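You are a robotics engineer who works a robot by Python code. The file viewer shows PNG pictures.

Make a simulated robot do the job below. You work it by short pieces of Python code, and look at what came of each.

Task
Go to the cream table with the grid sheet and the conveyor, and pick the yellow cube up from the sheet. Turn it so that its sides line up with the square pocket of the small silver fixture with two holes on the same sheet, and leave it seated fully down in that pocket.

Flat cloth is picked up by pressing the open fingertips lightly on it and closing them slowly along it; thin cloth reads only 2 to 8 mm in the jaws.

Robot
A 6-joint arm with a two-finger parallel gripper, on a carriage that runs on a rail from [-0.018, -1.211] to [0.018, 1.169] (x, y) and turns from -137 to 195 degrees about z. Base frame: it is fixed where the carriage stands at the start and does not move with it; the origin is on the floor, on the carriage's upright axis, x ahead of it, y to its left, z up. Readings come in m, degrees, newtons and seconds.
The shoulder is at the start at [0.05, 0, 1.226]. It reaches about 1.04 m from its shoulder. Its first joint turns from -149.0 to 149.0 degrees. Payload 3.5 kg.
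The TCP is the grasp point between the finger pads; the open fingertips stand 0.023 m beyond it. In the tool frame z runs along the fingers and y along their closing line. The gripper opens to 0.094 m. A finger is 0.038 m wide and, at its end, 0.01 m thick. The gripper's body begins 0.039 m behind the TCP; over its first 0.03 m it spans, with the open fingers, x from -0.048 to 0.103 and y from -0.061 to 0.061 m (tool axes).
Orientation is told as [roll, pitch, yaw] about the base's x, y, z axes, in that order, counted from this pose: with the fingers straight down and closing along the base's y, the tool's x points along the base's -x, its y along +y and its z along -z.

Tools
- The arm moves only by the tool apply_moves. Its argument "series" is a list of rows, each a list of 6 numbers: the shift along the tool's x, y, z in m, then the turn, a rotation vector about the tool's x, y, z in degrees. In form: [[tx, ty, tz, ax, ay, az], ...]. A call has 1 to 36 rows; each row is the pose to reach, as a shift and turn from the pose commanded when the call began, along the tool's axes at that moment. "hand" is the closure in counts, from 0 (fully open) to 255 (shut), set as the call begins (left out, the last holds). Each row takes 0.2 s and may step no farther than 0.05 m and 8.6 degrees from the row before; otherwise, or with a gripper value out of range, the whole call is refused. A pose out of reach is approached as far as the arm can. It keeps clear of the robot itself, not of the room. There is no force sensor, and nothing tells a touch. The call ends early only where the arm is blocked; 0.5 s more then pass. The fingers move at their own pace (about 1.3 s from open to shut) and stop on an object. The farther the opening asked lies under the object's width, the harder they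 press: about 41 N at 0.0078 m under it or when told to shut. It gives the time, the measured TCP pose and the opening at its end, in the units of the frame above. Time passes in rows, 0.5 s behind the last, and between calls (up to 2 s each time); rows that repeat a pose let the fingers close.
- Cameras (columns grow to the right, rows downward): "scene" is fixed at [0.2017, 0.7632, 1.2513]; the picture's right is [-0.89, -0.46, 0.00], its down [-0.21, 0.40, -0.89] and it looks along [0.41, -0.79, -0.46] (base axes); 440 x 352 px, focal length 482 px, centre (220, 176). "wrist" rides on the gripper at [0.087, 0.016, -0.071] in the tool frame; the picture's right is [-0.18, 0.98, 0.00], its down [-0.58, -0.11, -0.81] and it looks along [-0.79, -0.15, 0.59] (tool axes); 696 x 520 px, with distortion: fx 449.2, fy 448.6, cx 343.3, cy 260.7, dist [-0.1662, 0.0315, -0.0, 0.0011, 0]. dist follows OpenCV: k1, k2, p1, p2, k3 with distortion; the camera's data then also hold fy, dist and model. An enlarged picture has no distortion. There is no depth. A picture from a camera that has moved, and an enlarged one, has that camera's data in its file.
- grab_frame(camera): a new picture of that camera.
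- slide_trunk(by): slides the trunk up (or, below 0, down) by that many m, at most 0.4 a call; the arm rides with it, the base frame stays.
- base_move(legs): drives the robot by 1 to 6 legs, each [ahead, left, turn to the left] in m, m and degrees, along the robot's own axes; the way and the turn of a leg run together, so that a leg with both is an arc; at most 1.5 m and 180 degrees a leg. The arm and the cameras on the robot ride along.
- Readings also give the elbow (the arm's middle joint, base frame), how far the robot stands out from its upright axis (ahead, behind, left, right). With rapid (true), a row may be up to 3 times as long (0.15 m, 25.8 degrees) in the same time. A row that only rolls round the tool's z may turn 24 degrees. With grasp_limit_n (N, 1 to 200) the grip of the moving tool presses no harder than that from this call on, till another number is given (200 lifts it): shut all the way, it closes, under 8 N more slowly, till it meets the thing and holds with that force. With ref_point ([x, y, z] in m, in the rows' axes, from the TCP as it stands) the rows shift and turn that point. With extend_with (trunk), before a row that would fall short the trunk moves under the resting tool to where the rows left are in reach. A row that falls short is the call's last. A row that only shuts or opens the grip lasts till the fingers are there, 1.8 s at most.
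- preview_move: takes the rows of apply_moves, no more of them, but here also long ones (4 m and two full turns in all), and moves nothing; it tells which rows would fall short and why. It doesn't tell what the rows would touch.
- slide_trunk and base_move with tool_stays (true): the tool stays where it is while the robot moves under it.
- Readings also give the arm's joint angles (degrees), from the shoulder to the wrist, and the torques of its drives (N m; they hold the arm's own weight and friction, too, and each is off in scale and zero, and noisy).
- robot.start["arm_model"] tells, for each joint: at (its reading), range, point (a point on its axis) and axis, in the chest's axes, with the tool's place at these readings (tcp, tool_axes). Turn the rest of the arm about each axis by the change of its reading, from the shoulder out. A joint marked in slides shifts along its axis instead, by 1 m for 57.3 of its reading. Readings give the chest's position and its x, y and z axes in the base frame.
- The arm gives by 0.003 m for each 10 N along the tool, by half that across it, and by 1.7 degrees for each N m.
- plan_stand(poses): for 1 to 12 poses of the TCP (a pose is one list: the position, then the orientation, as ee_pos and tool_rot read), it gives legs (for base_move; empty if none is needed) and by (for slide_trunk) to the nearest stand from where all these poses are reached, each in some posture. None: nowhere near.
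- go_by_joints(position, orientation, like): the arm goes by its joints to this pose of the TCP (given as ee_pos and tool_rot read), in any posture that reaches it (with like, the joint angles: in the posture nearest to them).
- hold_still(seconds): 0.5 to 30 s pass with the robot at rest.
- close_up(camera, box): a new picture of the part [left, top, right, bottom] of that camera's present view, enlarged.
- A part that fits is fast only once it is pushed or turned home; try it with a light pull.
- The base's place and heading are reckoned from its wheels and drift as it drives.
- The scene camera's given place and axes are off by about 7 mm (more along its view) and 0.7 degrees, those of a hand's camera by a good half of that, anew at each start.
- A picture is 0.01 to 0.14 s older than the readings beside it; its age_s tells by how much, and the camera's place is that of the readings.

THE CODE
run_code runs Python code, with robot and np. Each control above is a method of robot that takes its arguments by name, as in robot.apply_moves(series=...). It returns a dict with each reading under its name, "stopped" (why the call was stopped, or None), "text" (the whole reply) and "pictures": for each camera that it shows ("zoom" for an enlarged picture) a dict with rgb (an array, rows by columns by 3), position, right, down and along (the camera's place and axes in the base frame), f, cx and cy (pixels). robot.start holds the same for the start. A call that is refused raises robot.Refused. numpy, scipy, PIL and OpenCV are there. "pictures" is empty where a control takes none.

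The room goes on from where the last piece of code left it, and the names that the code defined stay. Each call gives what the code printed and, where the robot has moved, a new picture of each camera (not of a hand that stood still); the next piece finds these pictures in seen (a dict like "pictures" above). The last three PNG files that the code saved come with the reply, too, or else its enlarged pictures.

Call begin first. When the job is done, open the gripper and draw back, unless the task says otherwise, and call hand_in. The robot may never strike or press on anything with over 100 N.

Request:
begin()

```text
The code runs in /workdir/runs/start0.
t: 0.0
ee_pos: [0.626, -0.1882, 1.0537]
tool_rot: [0.0, 0.0, -0.1]
gripper_width: 0.0939
joint angles: [18.1, 0.0, 5.9, 5.9, 0.0, -90.0, -18.1]
joint torques: [-0.24, -0.05, 0.08, -0.01, 0.03, -0.01, -0.01]
elbow: [0.5306, -0.1591, 1.2261]
trunk travel left (down, up): [-0.751, 0.219]
robot x, y, heading: [-0.0023, -0.0017, -0.1]
stands out: [0.674, 0.218, 1.381, 1.422]
chest position: [-0.0011, -0.0003, 1.2245]
chest axes: [[1.0, 0.0, 0.0], [0.0, 1.0, 0.0], [0.0, 0.0, 1.0]]
at 0 s; pictures: scene, wrist
```

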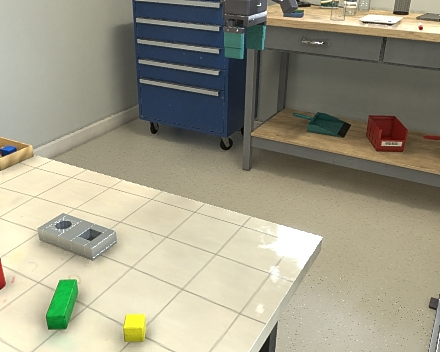

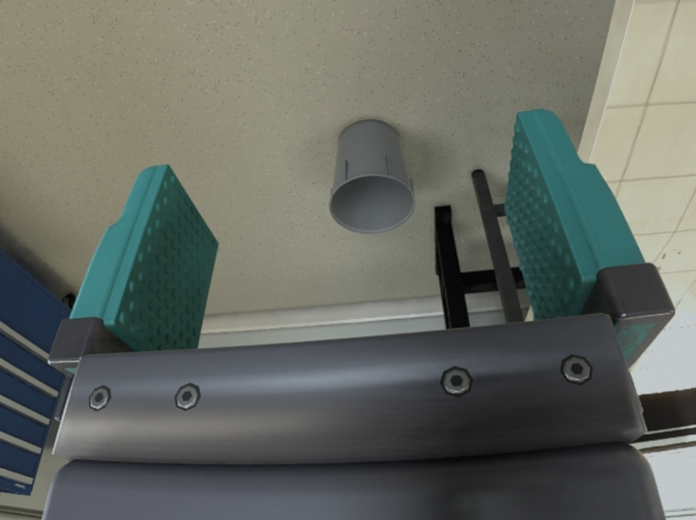

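```python
import pprint
s=robot.start
for k,v in s.items():
    if k=='pictures':
        for c,p in v.items():
            print(c,{a:b for a,b in p.items() if a!='rgb'})
    else:
        print(k,v)
r=robot.close_up(camera='scene',box=[20,195,140,275])
print({a:b for a,b in r['pictures']['zoom'].items() if a!='rgb'})
r=robot.close_up(camera='scene',box=[90,290,180,352])
```

```text
stopped None
text t: 0.0
ee_pos: [0.626, -0.1882, 1.0537]
tool_rot: [0.0, 0.0, -0.1]
gripper_width: 0.0939
joint angles: [18.1, 0.0, 5.9, 5.9, 0.0, -90.0, -18.1]
joint torques: [-0.24, -0.05, 0.08, -0.01, 0.03, -0.01, -0.01]
elbow: [0.5306, -0.1591, 1.2261]
trunk travel left (down, up): [-0.751, 0.219]
robot x, y, heading: [-0.0023, -0.0017, -0.1]
stands out: [0.674, 0.218, 1.381, 1.422]
chest position: [-0.0011, -0.0003, 1.2245]
chest axes: [[1.0, 0.0, 0.0], [0.0, 1.0, 0.0], [0.0, 0.0, 1.0]]
t 0.0
ee_pos [0.626, -0.1882, 1.0537]
tool_rot [0.0, 0.0, -0.1]
gripper_width 0.0939
joint angles [18.1, 0.0, 5.9, 5.9, 0.0, -90.0, -18.1]
joint torques [-0.24, -0.05, 0.08, -0.01, 0.03, -0.01, -0.01]
elbow [0.5306, -0.1591, 1.2261]
trunk travel left (down, up) [-0.751, 0.219]
robot x, y, heading [-0.0023, -0.0017, -0.1]
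stands out [0.674, 0.218, 1.381, 1.422]
chest position [-0.0011, -0.0003, 1.2245]
chest axes [[1.0, 0.0, 0.0], [0.0, 1.0, 0.0], [0.0, 0.0, 1.0]]
scene {'position': array([0.2017, 0.7632, 1.2513]), 'right': array([-0.8863, -0.463 ,  0.    ]), 'down': array([-0.2114,  0.4047, -0.8897]), 'along': array([ 0.412 , -0.7886, -0.4566]), 'f': 482.2, 'cx': 220.0, 'cy': 176.0, 'age_s': 0.03}
wrist {'position': array([ 0.5392, -0.1724,  1.1248]), 'right': array([ 1.846e-01,  9.828e-01, -2.000e-04]), 'down': array([ 0.5814, -0.1091,  0.8063]), 'along': array([ 0.7924, -0.149 , -0.5915]), 'f': 449.2, 'cx': 343.3, 'cy': 260.7, 'fy': 448.6, 'dist': array([-0.1662,  0.0315, -0.    ,  0.0011,  0.    ]), 'model': 'radial', 'age_s': 0.022}
arm_model {'at': [18.08, 0.0, 5.89, 5.89, 0.0, -90.0, -18.08], 'range': [[-147.0, 147.0], [0.0, 0.0], [0.0, 14.0], [0.0, 14.0], [-164.0, 164.0], [-115.0, 115.0], [-172.0, 172.0]], 'point': [[0.05, 0.0, -0.11], [0.05, 0.0, 0.0], [0.4139, -0.1188, 0.0], [0.5305, -0.1569, 0.0], [0.5305, -0.1569, 0.0], [0.6256, -0.1879, 0.0], [0.6256, -0.1879, -0.065]], 'axis': [[0.0, 0.0, -1.0], [0.0, 0.0, 0.0], [0.9506, -0.3103, 0.0], [0.9506, -0.3103, 0.0], [0.9506, -0.3103, 0.0], [-0.3103, -0.9506, 0.0], [0.0, 0.0, -1.0]], 'slides': [False, False, True, True, False, False, False], 'tcp': [0.6256, -0.1879, -0.172], 'tool_axes': [[-1.0, 0.0, 0.0], [0.0, 1.0, 0.0], [0.0, 0.0, -1.0]]}
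{'position': array([0.2017, 0.7632, 1.2513]), 'right': array([-0.8863, -0.463 ,  0.    ]), 'down': array([-0.2114,  0.4047, -0.8897]), 'along': array([ 0.412 , -0.7886, -0.4566]), 'f': 1768.1, 'cx': 733.3, 'cy': -40.3, 'age_s': 0.03}
at 0 s; pictures: 002_zoom.png, 003_zoom.png
```

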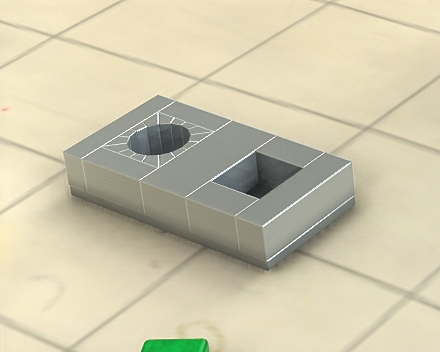

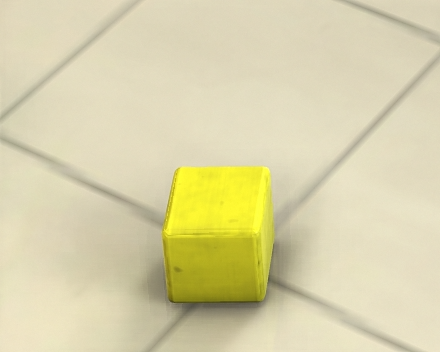

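```python
import cv2
from PIL import Image
from scipy.spatial.transform import Rotation as Rot
R0=np.diag([-1.,1,-1])
def Rtool(rpy): return Rot.from_euler('xyz',rpy,degrees=True).as_matrix()@R0
def ray(p,u,v):
    if 'dist' in p and p.get('dist') is not None:
        K=np.array([[p['f'],0,p['cx']],[0,p.get('fy',p['f']),p['cy']],[0,0,1]])
        x,y=cv2.undistortPointsIter(np.array([[[u,v]]],float),K,np.array(p['dist'],float),None,None,(3,50,1e-10))[0,0]
    else:
        x=(u-p['cx'])/p['f']; y=(v-p['cy'])/p.get('fy',p['f'])
    d=np.array(p['along'])+x*np.array(p['right'])+y*np.array(p['down'])
    return d/np.linalg.norm(d)
def onz(p,u,v,z):
    d=ray(p,u,v); o=np.array(p['position']); return o+d*(z-o[2])/d[2]
def proj(p,X):
    X=np.atleast_2d(X)-np.array(p['position'])
    x=X@np.array(p['right'])/(X@np.array(p['along'])); y=X@np.array(p['down'])/(X@np.array(p['along']))
    if p.get('dist') is not None:
        k1,k2,p1,p2,k3=p['dist']; r2=x*x+y*y; g=1+k1*r2+k2*r2*r2+k3*r2**3
        x,y=x*g+2*p1*x*y+p2*(r2+2*x*x), y*g+p1*(r2+2*y*y)+2*p2*x*y
    return np.stack([p['cx']+p['f']*x,p['cy']+p.get('fy',p['f'])*y],1)
S0=robot.start['pictures']['scene']; W0=robot.start['pictures']['wrist']
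for z in [0.7,0.75,0.8,0.85,0.9]:
    print(z,'scene edge',onz(S0,35,155,z).round(3),onz(S0,322,237,z).round(3),'wrist edge',onz(W0,633,0,z).round(3),onz(W0,590,150,z).round(3),'cube',onz(S0,134,335,z).round(3))
for rows in ([[0,0,0.03,0,0,0]],[[0,0,0.15,0,0,0]],[[0,0,-0.1,0,0,0]],[[0.1,0.45,0,0,0,0]]):
    print(robot.preview_move(series=rows)['text'])
```

```text
0.7 scene edge [ 1.206 -0.066  0.7  ] [ 0.393 -0.046  0.7  ] wrist edge [0.742 0.073 0.7  ] [0.934 0.068 0.7  ] cube [0.57  0.342 0.7  ]
0.75 scene edge [1.115 0.009 0.75 ] [0.376 0.027 0.75 ] wrist edge [0.718 0.044 0.75 ] [0.888 0.04  0.75 ] cube [0.536 0.38  0.75 ]
0.8 scene edge [1.024 0.084 0.8  ] [0.359 0.101 0.8  ] wrist edge [0.694 0.015 0.8  ] [0.841 0.011 0.8  ] cube [0.503 0.419 0.8  ]
0.85 scene edge [0.933 0.16  0.85 ] [0.341 0.174 0.85 ] wrist edge [ 0.67  -0.014  0.85 ] [ 0.795 -0.017  0.85 ] cube [0.469 0.457 0.85 ]
0.9 scene edge [0.842 0.235 0.9  ] [0.324 0.248 0.9  ] wrist edge [ 0.646 -0.043  0.9  ] [ 0.748 -0.045  0.9  ] cube [0.436 0.495 0.9  ]
would fall short: row 1 (row 1: the arm can't take that pose from this posture; short by 0.029 m and 0.0 degrees; no clear posture reaches the last pose from here; with extend_with the robot looks for a place from which the rows are in reach)
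would fall short: row 1 (row 1: the arm can't take that pose from this posture; short by 0.149 m and 0.0 degrees; the last pose is in reach with the trunk moved by -0.15 m; with extend_with the robot looks for a place from which the rows are in reach)
would fall short: row 1 (row 1: the arm can't take that pose from this posture; short by 0.101 m and 0.0 degrees; the last pose is in reach with the trunk moved by 0.1 m; with extend_with the robot looks for a place from which the rows are in reach)
every row is in reach
at 0 s; pictures: scene, wrist
```

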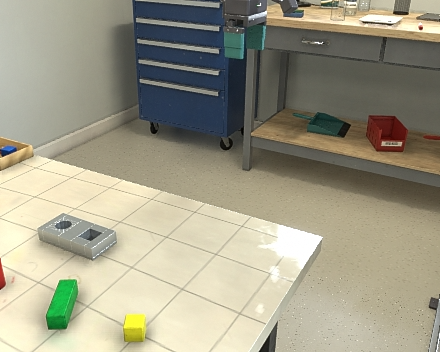

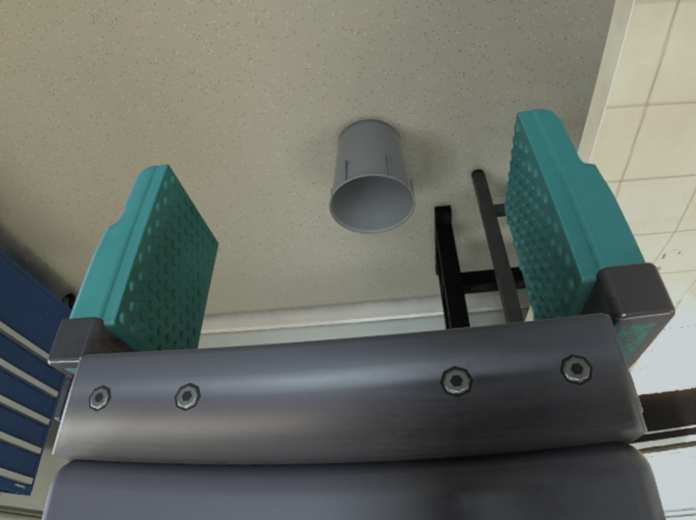

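```python
st={'r':robot.start}
def upd(r):
    st['r']=r; return r
def pose():
    r=st['r']; return np.array(r['ee_pos'],float),Rtool(r['tool_rot'])
def rows_to(p,R,step=0.03,astep=6.):
    p0,Rc=pose()
    d=Rc.T@(np.array(p)-p0); rv=Rot.from_matrix(Rc.T@R).as_rotvec(degrees=True)
    n=int(max(1,np.ceil(np.linalg.norm(d)/step),np.ceil(np.linalg.norm(rv)/astep)))
    return [list(map(float,np.r_[d,rv]*(i+1)/n)) for i in range(n)]
def show(r):
    print({k:r[k] for k in ['t','ee_pos','tool_rot','gripper_width','joint angles','joint torques','chest position','stopped'] if k in r})
def move(p,rpy,step=0.03,astep=6.,**kw):
    rows=rows_to(p,Rtool(rpy),step,astep)
    r=upd(robot.apply_moves(series=rows,**kw)); show(r); return r
def trunk(by,**kw):
    r=upd(robot.slide_trunk(by=float(by),**kw)); show(r); return r
r=move([0.60,-0.10,1.0537],[0,0,75])
print(r['text'])
```

```text
{'t': 3.1, 'ee_pos': [0.5991, -0.1012, 1.0538], 'tool_rot': [0.1, 0.1, 75.0], 'gripper_width': 0.0939, 'joint angles': [10.3, 0.0, 4.6, 4.6, -0.1, -90.1, -85.3], 'joint torques': [0.02, -0.06, 0.01, -0.02, 0.01, -0.01, -0.01], 'chest position': [-0.0011, -0.0004, 1.2245], 'stopped': None}
t: 3.1
ee_pos: [0.5991, -0.1012, 1.0538]
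tool_rot: [0.1, 0.1, 75.0]
gripper_width: 0.0939
joint angles: [10.3, 0.0, 4.6, 4.6, -0.1, -90.1, -85.3]
joint torques: [0.02, -0.06, 0.01, -0.02, 0.01, -0.01, -0.01]
elbow: [0.5011, -0.0834, 1.2271]
joints allow a turn about the tool's z of: [250.0, -80.0]
trunk travel left (down, up): [-0.751, 0.219]
robot x, y, heading: [-0.0023, -0.0017, -0.1]
stands out: [0.664, 0.218, 1.381, 1.422]
chest position: [-0.0011, -0.0004, 1.2245]
chest axes: [[1.0, 0.0, 0.0], [0.0, 1.0, 0.0001], [0.0, -0.0001, 1.0]]
at 3 s; pictures: scene, wrist
```

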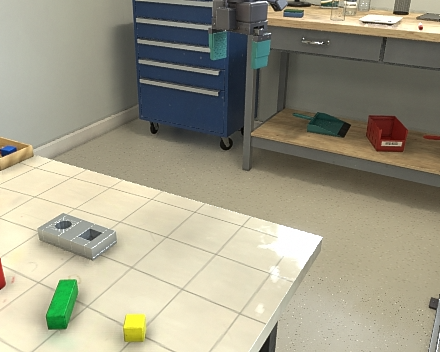

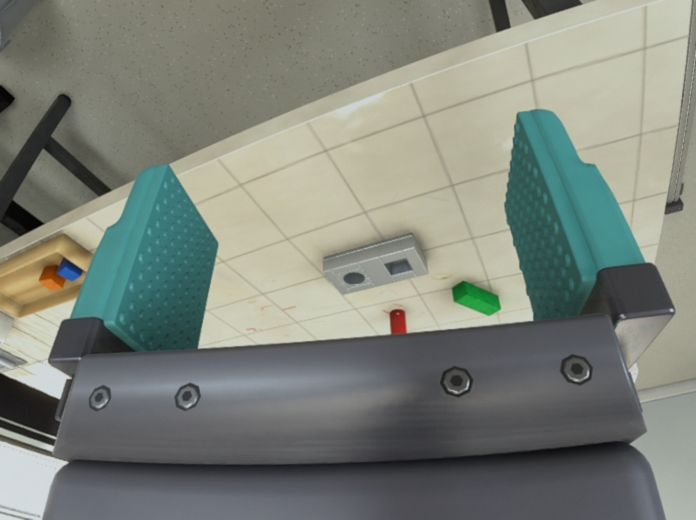

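```python
W1=seen['wrist']
rows=[[0,0,0,0,-5*(i+1),0] for i in range(5)]
r=upd(robot.apply_moves(series=rows,ref_point=[0,0,-0.172])); show(r)
w=robot.grab_frame(camera='wrist')['pictures']['wrist']; W2=w
Image.fromarray(w['rgb'][::-1,::-1]).save('a.png')
```

```text
{'t': 4.5, 'ee_pos': [0.6125, -0.0511, 1.0615], 'tool_rot': [0.1, -17.3, 75.1], 'gripper_width': 0.0939, 'joint angles': [10.3, 0.0, 4.6, 4.6, 17.4, -88.8, -85.6], 'joint torques': [0.31, -0.02, -0.4, -0.45, 0.23, 0.02, -0.02], 'chest position': [-0.0011, -0.0003, 1.2245], 'stopped': None}
at 4 s; pictures: scene, wrist, a.png
```

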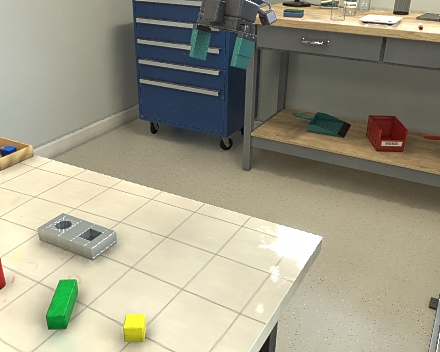

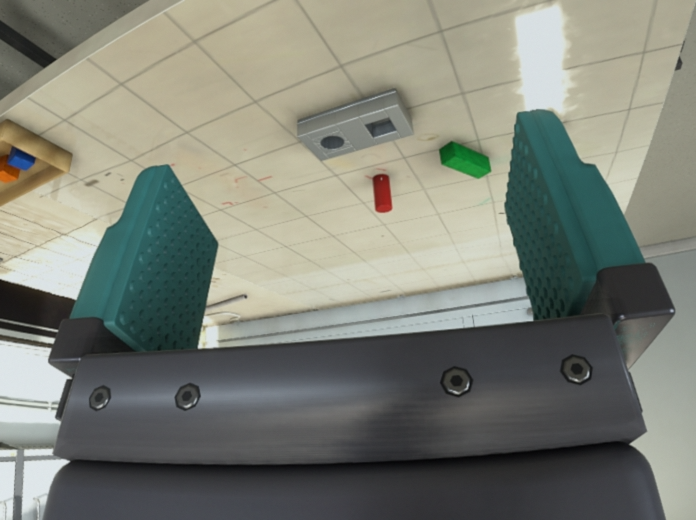

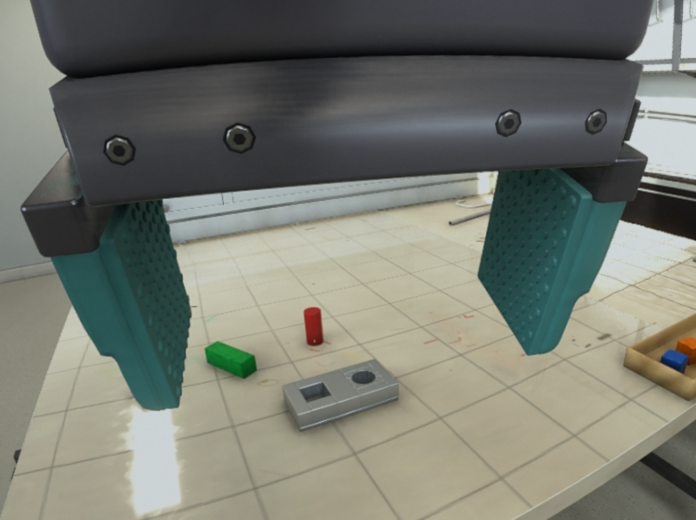

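```python
print(st['r']['text'])
r=move([0.60,-0.10,1.0537],[0,0,75])
print(r['text'])
def tri(obs):
    A=np.zeros((3,3)); b=np.zeros(3)
    for p,u,v in obs:
        d=ray(p,u,v); M=np.eye(3)-np.outer(d,d); A+=M; b+=M@np.array(p['position'])
    X=np.linalg.solve(A,b)
    return X,[ (proj(p,X)[0]-[u,v]).round(1) for p,u,v in obs]
print('sq',tri([(S0,90.5,234.5),(W1,398,267),(W2,381,128)]))
print('round',tri([(S0,63,225),(W1,353,278),(W2,332,142)]))
```

```text
t: 4.5
ee_pos: [0.6125, -0.0511, 1.0615]
tool_rot: [0.1, -17.3, 75.1]
gripper_width: 0.0939
joint angles: [10.3, 0.0, 4.6, 4.6, 17.4, -88.8, -85.6]
joint torques: [0.31, -0.02, -0.4, -0.45, 0.23, 0.02, -0.02]
elbow: [0.5021, -0.0781, 1.228]
out of reach, approached as far as the arm can: row 4 (row 4: the arm can't take that pose from this posture; short by 0.007 m and 3.0 degrees)
joints allow a turn about the tool's z of: [250.0, -80.0]
trunk travel left (down, up): [-0.751, 0.219]
robot x, y, heading: [-0.0023, -0.0017, -0.1]
stands out: [0.678, 0.218, 1.381, 1.422]
chest position: [-0.0011, -0.0003, 1.2245]
chest axes: [[1.0, 0.0, 0.0], [0.0, 1.0, 0.0], [0.0, 0.0, 1.0]]
{'t': 5.2, 'ee_pos': [0.6117, -0.0587, 1.0596], 'tool_rot': [0.0, -14.7, 75.0], 'gripper_width': 0.0939, 'joint angles': [10.5, 0.0, 4.5, 4.5, 14.6, -88.8, -85.7], 'joint torques': [-0.42, -0.04, 0.23, 0.13, 0.26, -0.04, 0.03], 'chest position': [-0.0011, -0.0003, 1.2245], 'stopped': None}
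t: 5.2
ee_pos: [0.6117, -0.0587, 1.0596]
tool_rot: [0.0, -14.7, 75.0]
gripper_width: 0.0939
joint angles: [10.5, 0.0, 4.5, 4.5, 14.6, -88.8, -85.7]
joint torques: [-0.42, -0.04, 0.23, 0.13, 0.26, -0.04, 0.03]
elbow: [0.5007, -0.0827, 1.2241]
out of reach, approached as far as the arm can: row 1 (row 1: the arm can't take that pose from this posture; short by 0.009 m and 3.0 degrees)
joints allow a turn about the tool's z of: [250.0, -80.0]
trunk travel left (down, up): [-0.751, 0.219]
robot x, y, heading: [-0.0023, -0.0017, -0.1]
stands out: [0.675, 0.219, 1.381, 1.422]
chest position: [-0.0011, -0.0003, 1.2245]
chest axes: [[1.0, 0.0, 0.0], [0.0, 1.0, 0.0], [0.0, 0.0, 1.0]]
sq (array([0.70017365, 0.26867831, 0.79602983]), [array([1.7, 1.3]), array([0.2, 1.1]), array([-2. ,  1.2])])
round (array([0.76254468, 0.26754184, 0.79513171]), [array([1.6, 1.4]), array([0.2, 1. ]), array([-1.8,  1.4])])
at 5 s; pictures: scene, wrist
```

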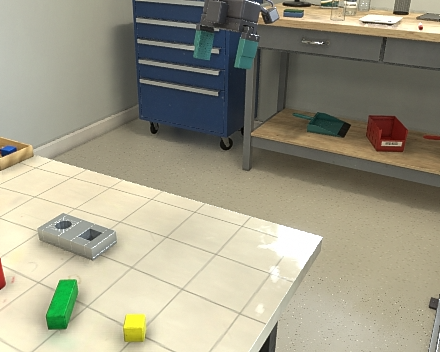

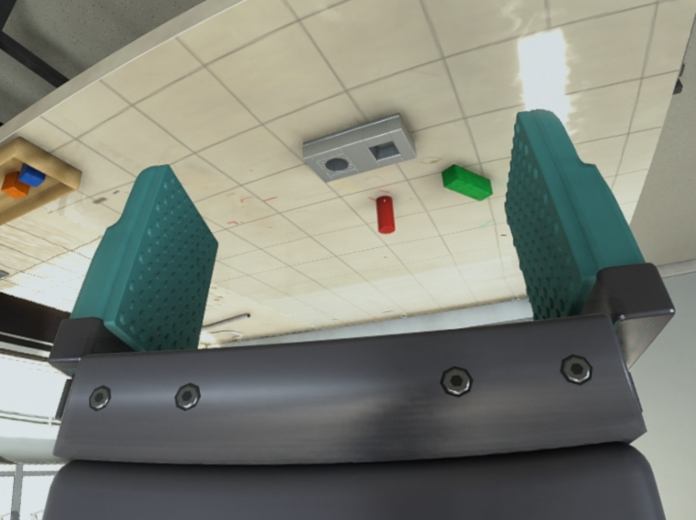

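```python
W3=seen['wrist']
for n in (3,6,12):
    rows=[[0,0,0,0,14.7*(i+1)/n,0] for i in range(n)]
    print(n,robot.preview_move(series=rows,ref_point=[0,0,-0.172])['text'])
try:
    r=upd(robot.go_by_joints(position=[0.60,-0.10,1.0537],orientation=[0,0,75])); print(r['text'])
except robot.Refused as e: print('refused',e)
```

```text
3 every row is in reach
6 every row is in reach
12 every row is in reach
t: 6.1
ee_pos: [0.6004, -0.1006, 1.0534]
tool_rot: [0.1, -0.1, 75.1]
gripper_width: 0.0939
joint angles: [10.3, 0.0, 4.6, 4.6, 0.1, -90.1, -85.5]
joint torques: [-0.4, -0.04, -0.32, -0.27, -0.1, -0.05, 0.03]
elbow: [0.5046, -0.0833, 1.2257]
trunk travel left (down, up): [-0.751, 0.219]
robot x, y, heading: [-0.0023, -0.0017, -0.1]
stands out: [0.664, 0.219, 1.381, 1.422]
chest position: [-0.001, -0.0003, 1.2245]
chest axes: [[1.0, 0.0, -0.0001], [0.0, 1.0, 0.0], [0.0001, 0.0, 1.0]]
at 6 s; pictures: scene, wrist
```

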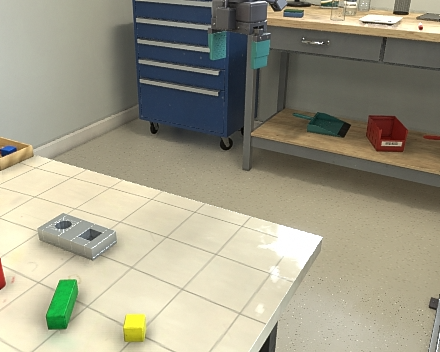

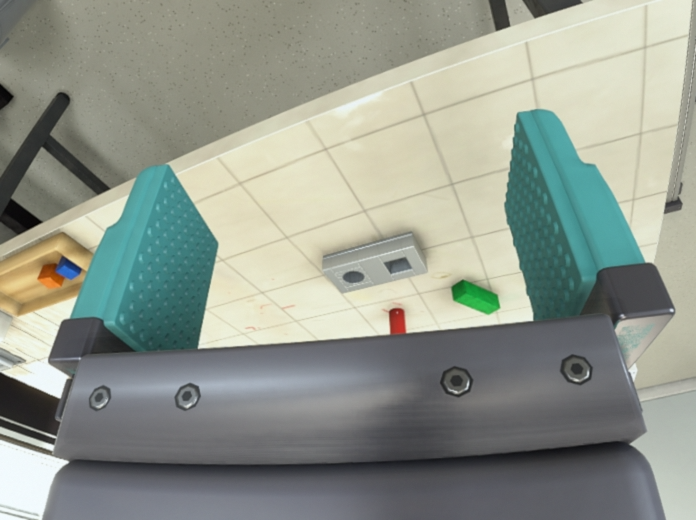

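```python
r=move([0.64,0.26,1.0537],[0,0,10]); 
r=trunk(-0.15)
print(r['text'])
```

```text
{'t': 9.4, 'ee_pos': [0.6372, 0.2607, 1.0535], 'tool_rot': [-0.6, 0.3, 9.8], 'gripper_width': 0.0939, 'joint angles': [-24.0, 0.0, 7.0, 7.0, -0.4, -90.2, 14.3], 'joint torques': [0.37, -0.02, 0.02, 0.07, 0.09, 0.04, -0.06], 'chest position': [-0.0011, -0.0003, 1.2245], 'stopped': None}
{'t': 11.6, 'ee_pos': [0.6385, 0.26, 0.9035], 'tool_rot': [-0.5, 0.3, 9.8], 'gripper_width': 0.0939, 'joint angles': [-24.0, 0.0, 7.0, 7.0, -0.4, -90.2, 14.1], 'joint torques': [-0.08, -0.03, -0.07, -0.22, 0.02, 0.0, 0.0], 'chest position': [0.0004, 0.0007, 1.0758], 'stopped': None}
t: 11.6
ee_pos: [0.6385, 0.26, 0.9035]
tool_rot: [-0.5, 0.3, 9.8]
gripper_width: 0.0939
joint angles: [-24.0, 0.0, 7.0, 7.0, -0.4, -90.2, 14.1]
joint torques: [-0.08, -0.03, -0.07, -0.22, 0.02, 0.0, 0.0]
elbow: [0.548, 0.2217, 1.0766]
trunk travel left (down, up): [-0.601, 0.369]
robot x, y, heading: [-0.0023, -0.0017, -0.1]
stands out: [0.688, 0.219, 1.381, 1.422]
chest position: [0.0004, 0.0007, 1.0758]
chest axes: [[1.0, 0.0, 0.0], [0.0, 1.0, 0.0], [0.0, 0.0, 1.0]]
at 12 s; pictures: scene, wrist
```

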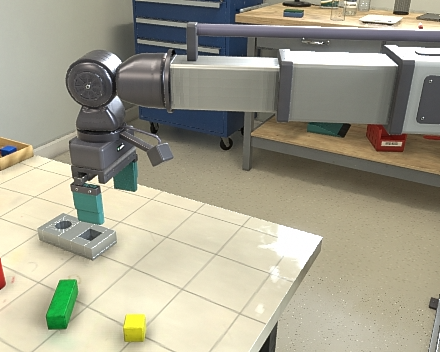

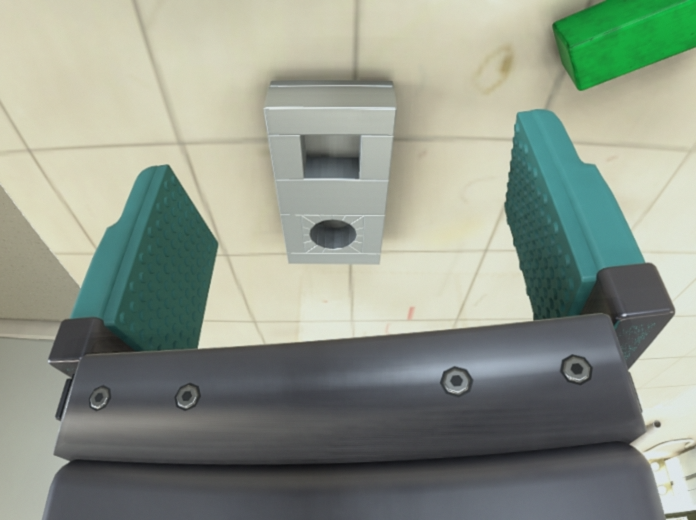

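```python
views={}
def snap(name,X,half=110,save=True):
    w=robot.grab_frame(camera='wrist')['pictures']['wrist']
    u,v=proj(w,X)[0]
    hw=half; hh=half*520/696
    u=np.clip(u,hw,696-hw); v=np.clip(v,hh,520-hh)
    rz=robot.close_up(camera='wrist',box=[int(u-hw),int(v-hh),int(u+hw),int(v+hh)])
    z=rz['pictures']['zoom']
    views[name]={'w':w,'z':z,'p':np.array(st['r']['ee_pos']),'rpy':np.array(st['r']['tool_rot'])}
    if save: Image.fromarray(z['rgb']).save(name+'.png')
    print(name,z['rgb'].shape,{a:b for a,b in z.items() if a!='rgb'})
    return z
FX=np.array([0.725,0.268,0.79])
snap('f0',FX,140)
def look(X,yaw,back=0.07):
    a=np.radians(yaw-10.6)
    return move([X[0]-back*np.cos(a),X[1]-back*np.sin(a),st['r']['ee_pos'][2]],[0,0,yaw])
look(FX,70); snap('f1',FX,140)
look(FX,135); snap('f2',FX,140)
```

```text
f0 (517, 696, 3) {'position': array([0.5502, 0.261 , 0.9762]), 'right': array([ 0.0135,  0.9999, -0.0078]), 'down': array([ 0.5914, -0.0018,  0.8064]), 'along': array([ 0.8062, -0.0156, -0.5914]), 'f': 1051.5, 'cx': 301.0, 'cy': 466.2, 'age_s': 0.028}
{'t': 14.3, 'ee_pos': [0.6877, 0.208, 0.9031], 'tool_rot': [-0.1, -0.8, 70.2], 'gripper_width': 0.0939, 'joint angles': [-17.9, 0.0, 7.7, 7.7, 0.5, -89.4, -52.4], 'joint torques': [0.55, -0.06, -0.03, -0.06, -0.1, 0.04, 0.04], 'chest position': [0.0004, 0.0008, 1.0758], 'stopped': None}
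f1 (517, 696, 3) {'position': array([0.6439, 0.1311, 0.9746]), 'right': array([-0.8637,  0.5041, -0.0012]), 'down': array([0.2921, 0.5023, 0.8138]), 'along': array([ 0.4108,  0.7025, -0.5812]), 'f': 1044.6, 'cx': 354.4, 'cy': 528.0, 'age_s': 0.04}
{'t': 17.0, 'ee_pos': [0.767, 0.2097, 0.9027], 'tool_rot': [0.4, 0.1, 134.9], 'gripper_width': 0.0939, 'joint angles': [-16.4, 0.0, 10.0, 10.0, -0.3, -90.3, -118.5], 'joint torques': [-0.54, -0.05, -0.3, -0.22, -0.09, 0.11, 0.03], 'chest position': [0.0004, 0.0008, 1.0758], 'stopped': None}
f2 (517, 696, 3) {'position': array([0.8183, 0.1361, 0.9753]), 'right': array([-0.8252, -0.5649,  0.0051]), 'down': array([-0.3325,  0.4929,  0.8041]), 'along': array([-0.4567,  0.6618, -0.5945]), 'f': 1047.8, 'cx': 341.8, 'cy': 502.1, 'age_s': 0.024}
at 17 s; pictures: scene, wrist, f0.png, f1.png, f2.png
```

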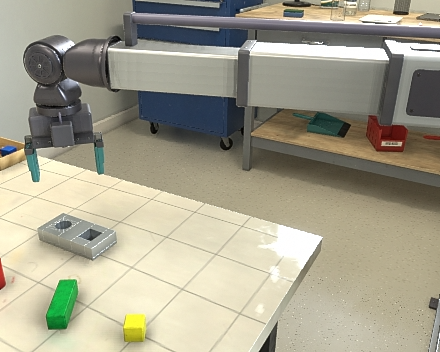

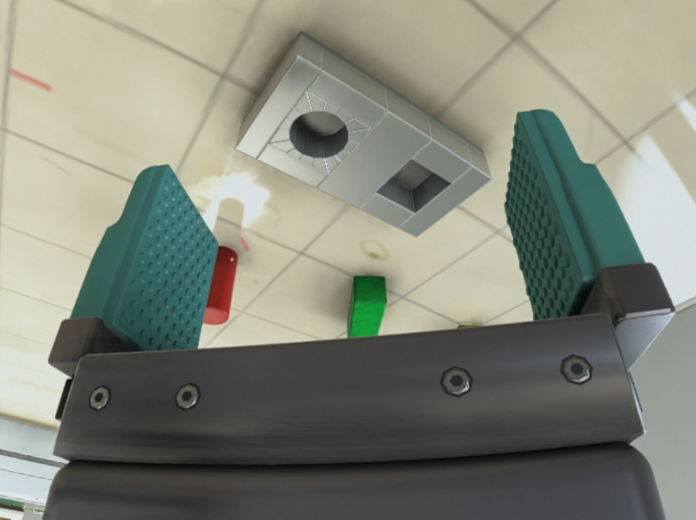

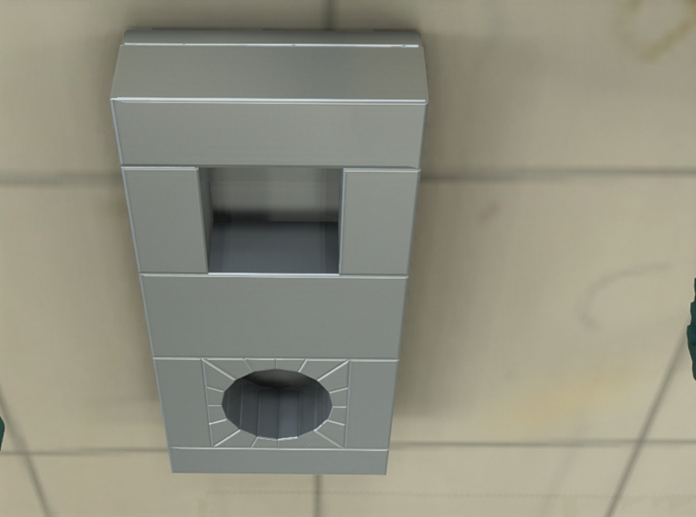

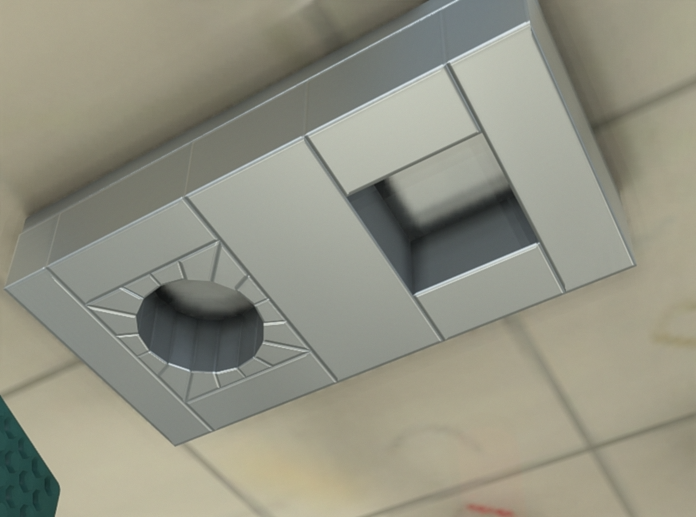

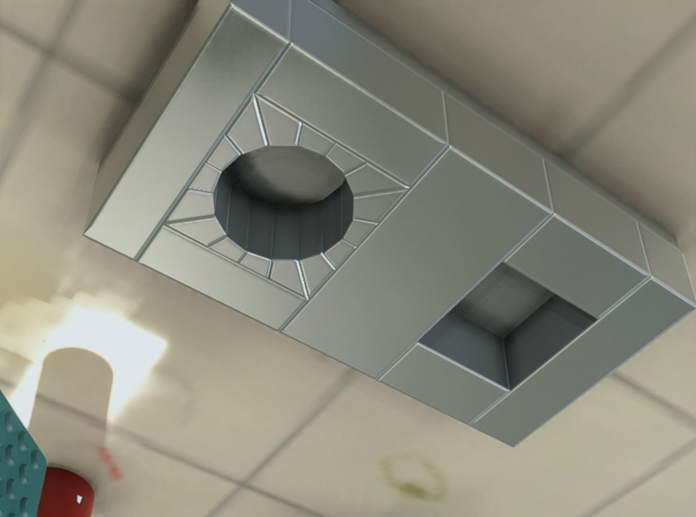

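```python
look(FX,10,0.05); snap('f3',FX,140)
look(FX,-50,0.06); snap('f4',FX,150)
look(FX,-110,0.06); snap('f5',FX,150)
```

```text
{'t': 21.5, 'ee_pos': [0.6742, 0.2688, 0.9032], 'tool_rot': [-0.3, -0.2, 9.9], 'gripper_width': 0.0939, 'joint angles': [-23.4, 0.0, 8.0, 8.0, -0.3, -89.8, 13.5], 'joint torques': [-0.43, -0.04, -0.05, -0.21, 0.01, -0.01, -0.02], 'chest position': [0.0004, 0.0007, 1.0758], 'stopped': None}
f3 (517, 696, 3) {'position': array([0.5854, 0.2698, 0.9751]), 'right': array([ 0.0114,  0.9999, -0.0034]), 'down': array([ 0.588 , -0.0038,  0.8088]), 'along': array([ 0.8087, -0.0113, -0.588 ]), 'f': 1024.8, 'cx': 347.0, 'cy': 587.2, 'age_s': 0.027}
{'t': 23.9, 'ee_pos': [0.6956, 0.3212, 0.9048], 'tool_rot': [0.0, 0.2, -50.1], 'gripper_width': 0.0939, 'joint angles': [-26.4, 0.0, 9.2, 9.2, 0.2, -90.1, 76.4], 'joint torques': [0.22, 0.0, 0.37, 0.25, 0.11, 0.1, -0.05], 'chest position': [0.0004, 0.0006, 1.0758], 'stopped': None}
f4 (517, 696, 3) {'position': array([0.654 , 0.3973, 0.9755]), 'right': array([0.8716, 0.4901, 0.001 ]), 'down': array([ 0.2908, -0.5187,  0.804 ]), 'along': array([ 0.3946, -0.7004, -0.5947]), 'f': 963.1, 'cx': 356.7, 'cy': 533.6, 'age_s': 0.045}
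{'t': 26.3, 'ee_pos': [0.7563, 0.3187, 0.9031], 'tool_rot': [-0.2, 0.0, -109.7], 'gripper_width': 0.0939, 'joint angles': [-24.2, 0.0, 10.7, 10.7, 0.2, -90.1, 134.1], 'joint torques': [-0.4, -0.06, 0.12, -0.01, 0.11, 0.06, 0.0], 'chest position': [0.0004, 0.0007, 1.0758], 'stopped': None}
f5 (517, 696, 3) {'position': array([0.8013, 0.3935, 0.9752]), 'right': array([ 0.8625, -0.506 , -0.0043]), 'down': array([-0.2961, -0.5117,  0.8066]), 'along': array([-0.4103, -0.6944, -0.5912]), 'f': 961.5, 'cx': 356.7, 'cy': 538.0, 'age_s': 0.046}
at 26 s; pictures: scene, wrist, f3.png, f4.png, f5.png
```

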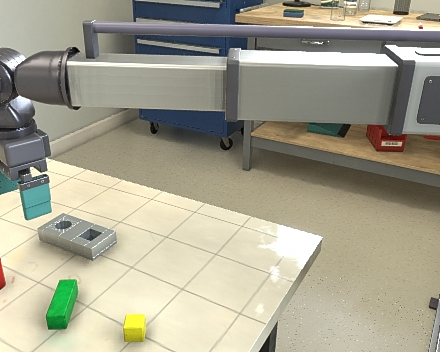

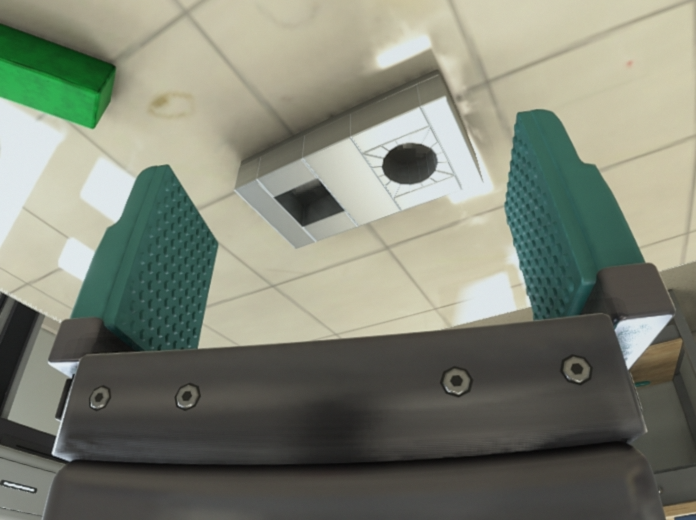

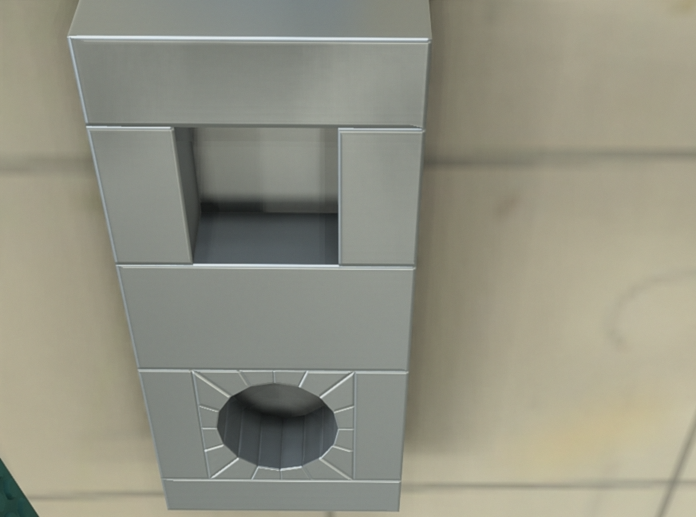

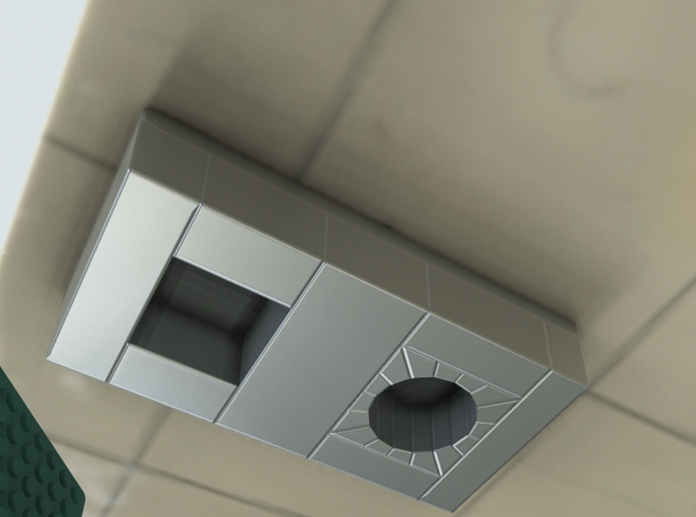

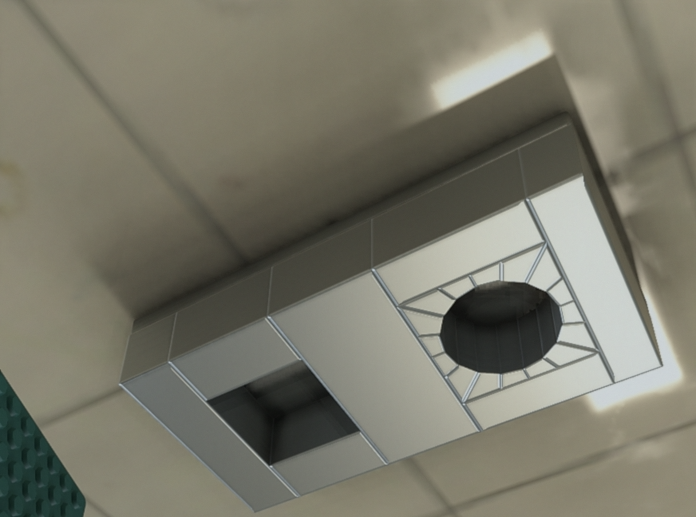

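```python
from scipy.optimize import least_squares
obs={
'f0':dict(A=(110.5,99),B=(428,101),C=(386.5,474.5),D=(171.5,473),a=(198,167),b=(343,168),c=(339.5,274.5),d=(208.5,273)),
'f3':dict(A=(68,37),B=(431,39.5),C=(400,511),D=(167,509.5),a=(173,126.5),b=(338.5,127),c=(338.5,265),d=(192.5,264)),
'f1':dict(A=(530,22),B=(636,265),C=(176,446),D=(5,288),a=(483,132),b=(539,243),c=(416,295),d=(347,194)),
'f2':dict(B=(514,446),C=(84,235),D=(231,4),a=(598,320),b=(510,390),c=(417,342),d=(503,262)),
'f4':dict(B=(130,169),C=(587,388),D=(453,513),A=(47,358),b=(173,256),c=(291,308),d=(238,386),a=(128,343)),
'f5':dict(B=(120,384),C=(583,176),D=(662,366),A=(255,511),b=(207,401),c=(302,359),d=(360,431),a=(270,466))}
def corr(p,m,e=None):
    # m: mount correction in camera axes (t, rotvec); e: base-frame pose noise
    Rc=np.stack([p['right'],p['down'],p['along']],1).astype(float)
    U,_,Vt=np.linalg.svd(Rc); Rc=U@Vt
    o=np.array(p['position'])+Rc@m[:3]; Rc=Rc@Rot.from_rotvec(m[3:6]).as_matrix()
    if e is not None:
        Re=Rot.from_rotvec(e[3:]).as_matrix(); o=o+e[:3]; Rc=Re@Rc
    q=dict(p); q.update(position=o,right=Rc[:,0],down=Rc[:,1],along=Rc[:,2]); return q
def fixpts(f):
    x,y,z,th,s1,s2,w,l0,l1=f
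    L=dict(a=(-s1/2,-s2/2),b=(-s1/2,s2/2),c=(s1/2,s2/2),d=(s1/2,-s2/2),A=(-l0,-w/2),B=(-l0,w/2),C=(l1,w/2),D=(l1,-w/2))
    c,s=np.cos(th),np.sin(th)
    return {k:np.array([x+c*a-s*b,y+s*a+c*b,z]) for k,(a,b) in L.items()}
names=list(obs)
def res(x):
    m=x[:6]; P=fixpts(x[6:15]); out=[]
    for i,n in enumerate(names):
        e=x[15+6*i:21+6*i]; q=corr(views[n]['z'],m,e)
        for k,uv in obs[n].items(): out+=list((proj(q,P[k])[0]-uv)/0.8)
        out+=list(e[:3]/0.0005)+list(e[3:]/np.radians(0.1))
    out+=list(m[:3]/0.004)+list(m[3:]/np.radians(0.5))
    return np.array(out)
x0=np.r_[np.zeros(6),0.70,0.268,0.795,0,0.03,0.03,0.065,0.035,0.09,np.zeros(6*len(names))]
sol=least_squares(res,x0,x_scale=0.001); x=sol.x
cov=np.linalg.inv(sol.jac.T@sol.jac); sd=np.sqrt(np.diag(cov))
np.set_printoptions(suppress=True,precision=4,linewidth=160)
print('cost',2*sol.cost,len(sol.fun))
print('mount',x[:3]*1000,np.degrees(x[3:6]),'sd',sd[:3]*1000,np.degrees(sd[3:6]))
print('fix',x[6:15],np.degrees(x[9]),'sd',sd[6:15])
for i,n in enumerate(names): print(n,x[15+6*i:18+6*i]*1000,np.degrees(x[18+6*i:21+6*i]))
M=x[:6].copy(); FIX=x[6:15].copy()
```

```text
cost 65.58162685901257 136
mount [-0.5136 -1.792  -2.9789] [-0.0155 -0.1303 -0.1851] sd [1.2619 3.5637 3.1147] [0.0901 0.3599 0.2723]
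fix [ 0.6944  0.2507  0.8045 -0.0154  0.0285  0.0289  0.0592  0.0295  0.0893] -0.8840321675215549 sd [0.0006 0.0004 0.0049 0.0078 0.0005 0.0005 0.001  0.0005 0.0014]
f0 [ 0.476   0.1467 -0.6449] [ 0.0478  0.0791 -0.0307]
f3 [ 0.5277 -0.0301 -0.3422] [ 0.0227 -0.0209 -0.0292]
f1 [-0.2389 -0.4991 -0.0217] [-0.0691  0.0452 -0.0058]
f2 [-0.468   0.0197  0.3426] [ 0.0529  0.1198 -0.0143]
f4 [-0.6203 -0.0292  0.4417] [-0.0775  0.1485 -0.0012]
f5 [0.3235 0.392  0.2244] [-0.039   0.0047  0.081 ]
at 26 s; pictures: none, as the robot has not moved
```

```python
FX=np.array([0.722,0.251,0.80])
move([0.66,0.25,st['r']['ee_pos'][2]],[0,0,10])
trunk(-0.035); snap('f6',FX,150)
move([0.56,0.25,st['r']['ee_pos'][2]],[0,0,10]); snap('f7',FX,110)
trunk(0.15); snap('f8',FX,90)
```

```text
{'t': 30.7, 'ee_pos': [0.6579, 0.252, 0.9036], 'tool_rot': [0.2, 0.0, 10.2], 'gripper_width': 0.0939, 'joint angles': [-22.4, 0.0, 7.4, 7.4, 0.1, -90.0, 12.2], 'joint torques': [-0.18, -0.09, 0.4, 0.4, -0.01, -0.06, 0.03], 'chest position': [0.0004, 0.0007, 1.0758], 'stopped': None}
{'t': 31.8, 'ee_pos': [0.6577, 0.2524, 0.8693], 'tool_rot': [0.1, 0.0, 10.0], 'gripper_width': 0.0939, 'joint angles': [-22.4, 0.0, 7.4, 7.4, 0.1, -90.0, 12.4], 'joint torques': [-0.12, -0.08, 0.22, -0.16, 0.01, -0.01, -0.01], 'chest position': [-0.0001, 0.0003, 1.0425], 'stopped': None}
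f6 (517, 696, 3) {'position': array([0.5705, 0.25  , 0.9406]), 'right': array([0.0121, 0.9999, 0.0018]), 'down': array([ 0.593 , -0.0086,  0.8052]), 'along': array([ 0.8051, -0.0087, -0.5932]), 'f': 997.4, 'cx': 337.2, 'cy': 380.0, 'age_s': 0.023}
{'t': 33.2, 'ee_pos': [0.5605, 0.249, 0.8685], 'tool_rot': [0.1, -0.1, 9.9], 'gripper_width': 0.0939, 'joint angles': [-26.0, 0.0, 4.8, 4.8, 0.0, -89.8, 16.1], 'joint torques': [0.4, -0.02, 0.44, 0.27, 0.08, -0.08, -0.03], 'chest position': [-0.0001, 0.0003, 1.0424], 'stopped': None}
f7 (517, 696, 3) {'position': array([0.4738, 0.2503, 0.9403]), 'right': array([ 0.0113,  0.9999, -0.0001]), 'down': array([ 0.5886, -0.0066,  0.8084]), 'along': array([ 0.8084, -0.0092, -0.5886]), 'f': 1382.3, 'cx': 333.2, 'cy': 95.7, 'age_s': 0.033}
{'t': 35.4, 'ee_pos': [0.5618, 0.2498, 1.0187], 'tool_rot': [0.2, 0.0, 9.9], 'gripper_width': 0.0939, 'joint angles': [-26.0, 0.0, 4.8, 4.8, 0.0, -89.9, 16.0], 'joint torques': [-0.18, -0.06, 0.06, -0.05, -0.01, 0.0, 0.0], 'chest position': [0.0013, 0.0005, 1.1912], 'stopped': None}
f8 (517, 696, 3) {'position': array([0.4737, 0.2501, 1.0907]), 'right': array([0.0114, 0.9999, 0.0011]), 'down': array([ 0.5901, -0.0076,  0.8073]), 'along': array([ 0.8072, -0.0086, -0.5901]), 'f': 1660.9, 'cx': 334.2, 'cy': 660.6, 'age_s': 0.031}
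at 35 s; pictures: scene, wrist, f6.png, f7.png, f8.png
```

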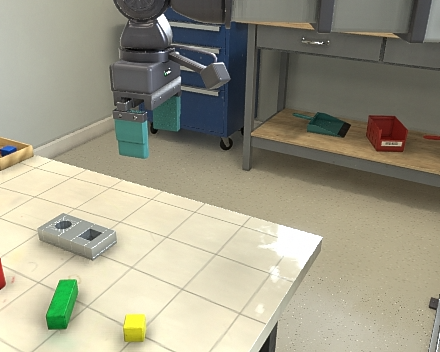

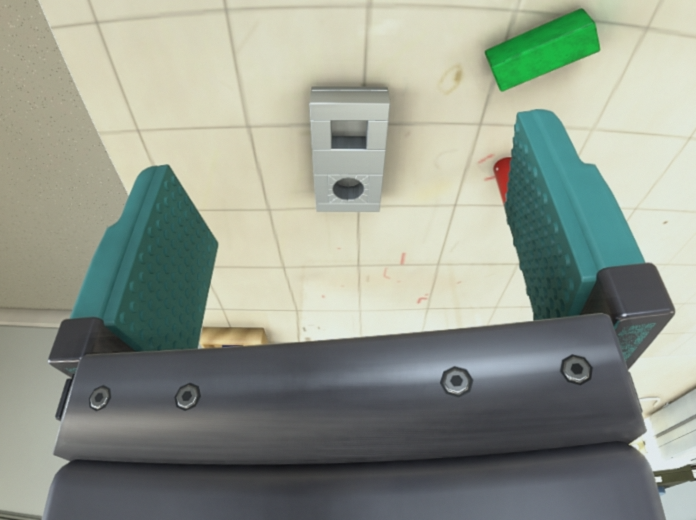

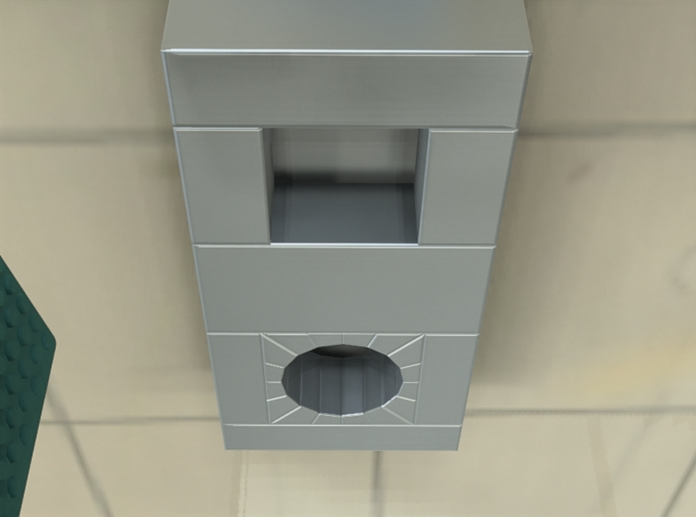

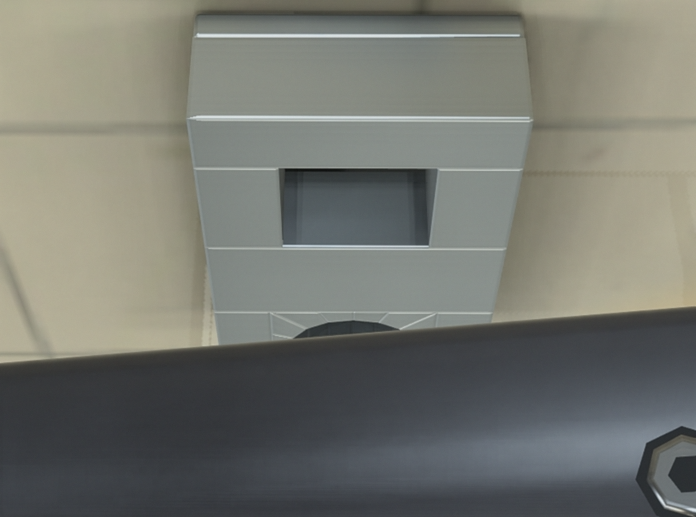

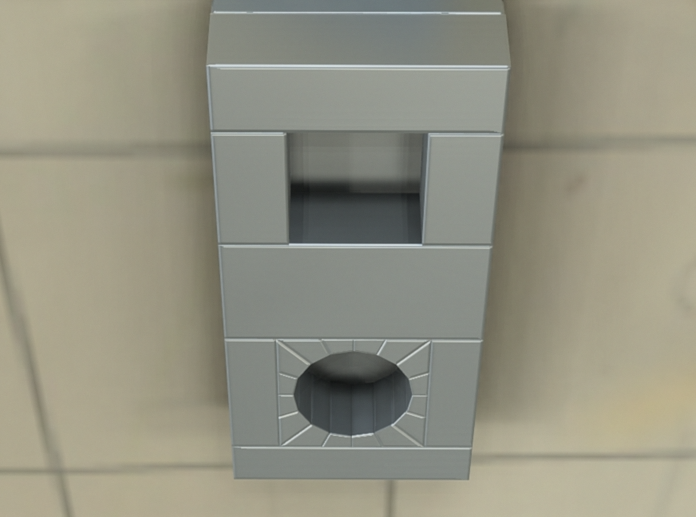

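```python
obs['f6']=dict(A=(161.5,50),B=(532,53),C=(458,451),D=(225,449.5),a=(261.5,127),b=(429,128),c=(418,244),d=(271,243))
obs['f7']=dict(A=(187,118),B=(533.5,119),a=(279,168),b=(438,168.5),c=(428.5,246),d=(283,245))
obs['f8']=dict(A=(206,66),B=(509.5,67),C=(469.5,480),D=(234,478.5),a=(286.5,131),b=(427.5,131.5),c=(422,244.5),d=(289,243.5))
names=list(obs)
x0=np.r_[x[:15],np.zeros(6*len(names))]
sol=least_squares(res,x0,x_scale=0.001); x=sol.x
cov=np.linalg.inv(sol.jac.T@sol.jac); sd=np.sqrt(np.diag(cov))
print('cost',2*sol.cost,len(sol.fun))
print('mount',x[:3]*1000,np.degrees(x[3:6]),'sd',sd[:3]*1000,np.degrees(sd[3:6]))
print('fix',x[6:15],np.degrees(x[9]),'sd',sd[6:15])
E={}
for i,n in enumerate(names): E[n]=x[15+6*i:21+6*i]; print(n,x[15+6*i:18+6*i]*1000,np.degrees(x[18+6*i:21+6*i]))
M=x[:6].copy(); FIX=x[6:15].copy(); P=fixpts(FIX)
def depth_at(n,pt,uv):
    q=corr(views[n]['z'],M,E[n]); hs=np.linspace(0,0.04,401)
    e=[np.linalg.norm(proj(q,pt-[0,0,h])[0]-uv) for h in hs]; return hs[np.argmin(e)].round(4),round(min(e),1)
print('pocket depth',depth_at('f6',P['c'],(414,183)),depth_at('f3',P['c'],(337,213)),depth_at('f0',P['c'],(337,222)))
print('plate line',depth_at('f7',P['B'],(525,36)),'bottom',depth_at('f7',P['B'],(523,15)),depth_at('f0',P['B'],(420,32)))
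Q=corr(W1,M)
cube0=onz(S0,134.5,320,0.80)+[-0.006,-0.018,0]
print(cube0)
look([0.50,0.385,0],60,0.06)
```

```text
cost 96.28488329521073 198
mount [ 0.4927 -2.7748 -4.1365] [-0.0019 -0.3797 -0.0504] sd [0.8311 3.2343 2.4312] [0.0725 0.214  0.1713]
fix [ 0.6939  0.2506  0.8027 -0.0198  0.0287  0.0291  0.0599  0.0298  0.0902] -1.1333709013589064 sd [0.0003 0.0003 0.004  0.0047 0.0001 0.0001 0.0003 0.0001 0.0004]
f0 [ 0.2267 -0.0193 -0.62  ] [ 0.033   0.0871 -0.024 ]
f3 [ 0.5866 -0.2597 -0.3149] [-0.     -0.0264 -0.0201]
f1 [-0.2248 -0.6477 -0.0051] [-0.0754  0.0406  0.0007]
f2 [-0.354  -0.0764  0.4063] [ 0.051   0.1229 -0.0107]
f4 [-0.7269 -0.1306  0.4906] [-0.0917  0.1551 -0.0053]
f5 [0.1896 0.3565 0.2316] [-0.0491  0.0163  0.083 ]
f6 [0.4057 0.9481 0.0927] [ 0.0341 -0.012   0.0728]
f7 [-0.3547 -0.3138 -0.1758] [ 0.0041  0.007  -0.0486]
f8 [ 0.2519  0.1429 -0.1053] [ 0.0195  0.0236 -0.0595]
pocket depth (np.float64(0.0175), np.float64(0.2)) (np.float64(0.0173), np.float64(2.6)) (np.float64(0.0173), np.float64(1.4))
plate line (np.float64(0.0185), np.float64(0.2)) bottom (np.float64(0.0234), np.float64(0.3)) (np.float64(0.0234), np.float64(0.8))
[0.5119 0.3793 0.8   ]
{'t': 37.5, 'ee_pos': [0.4589, 0.3383, 1.0187], 'tool_rot': [-0.6, 0.2, 60.2], 'gripper_width': 0.0939, 'joint angles': [-39.8, 0.0, 3.8, 3.8, -0.7, -89.9, -20.4], 'joint torques': [0.42, -0.08, -0.11, -0.2, 0.07, 0.07, -0.02], 'chest position': [0.0012, 0.0005, 1.1912], 'stopped': None}
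at 38 s; pictures: scene, wrist
```

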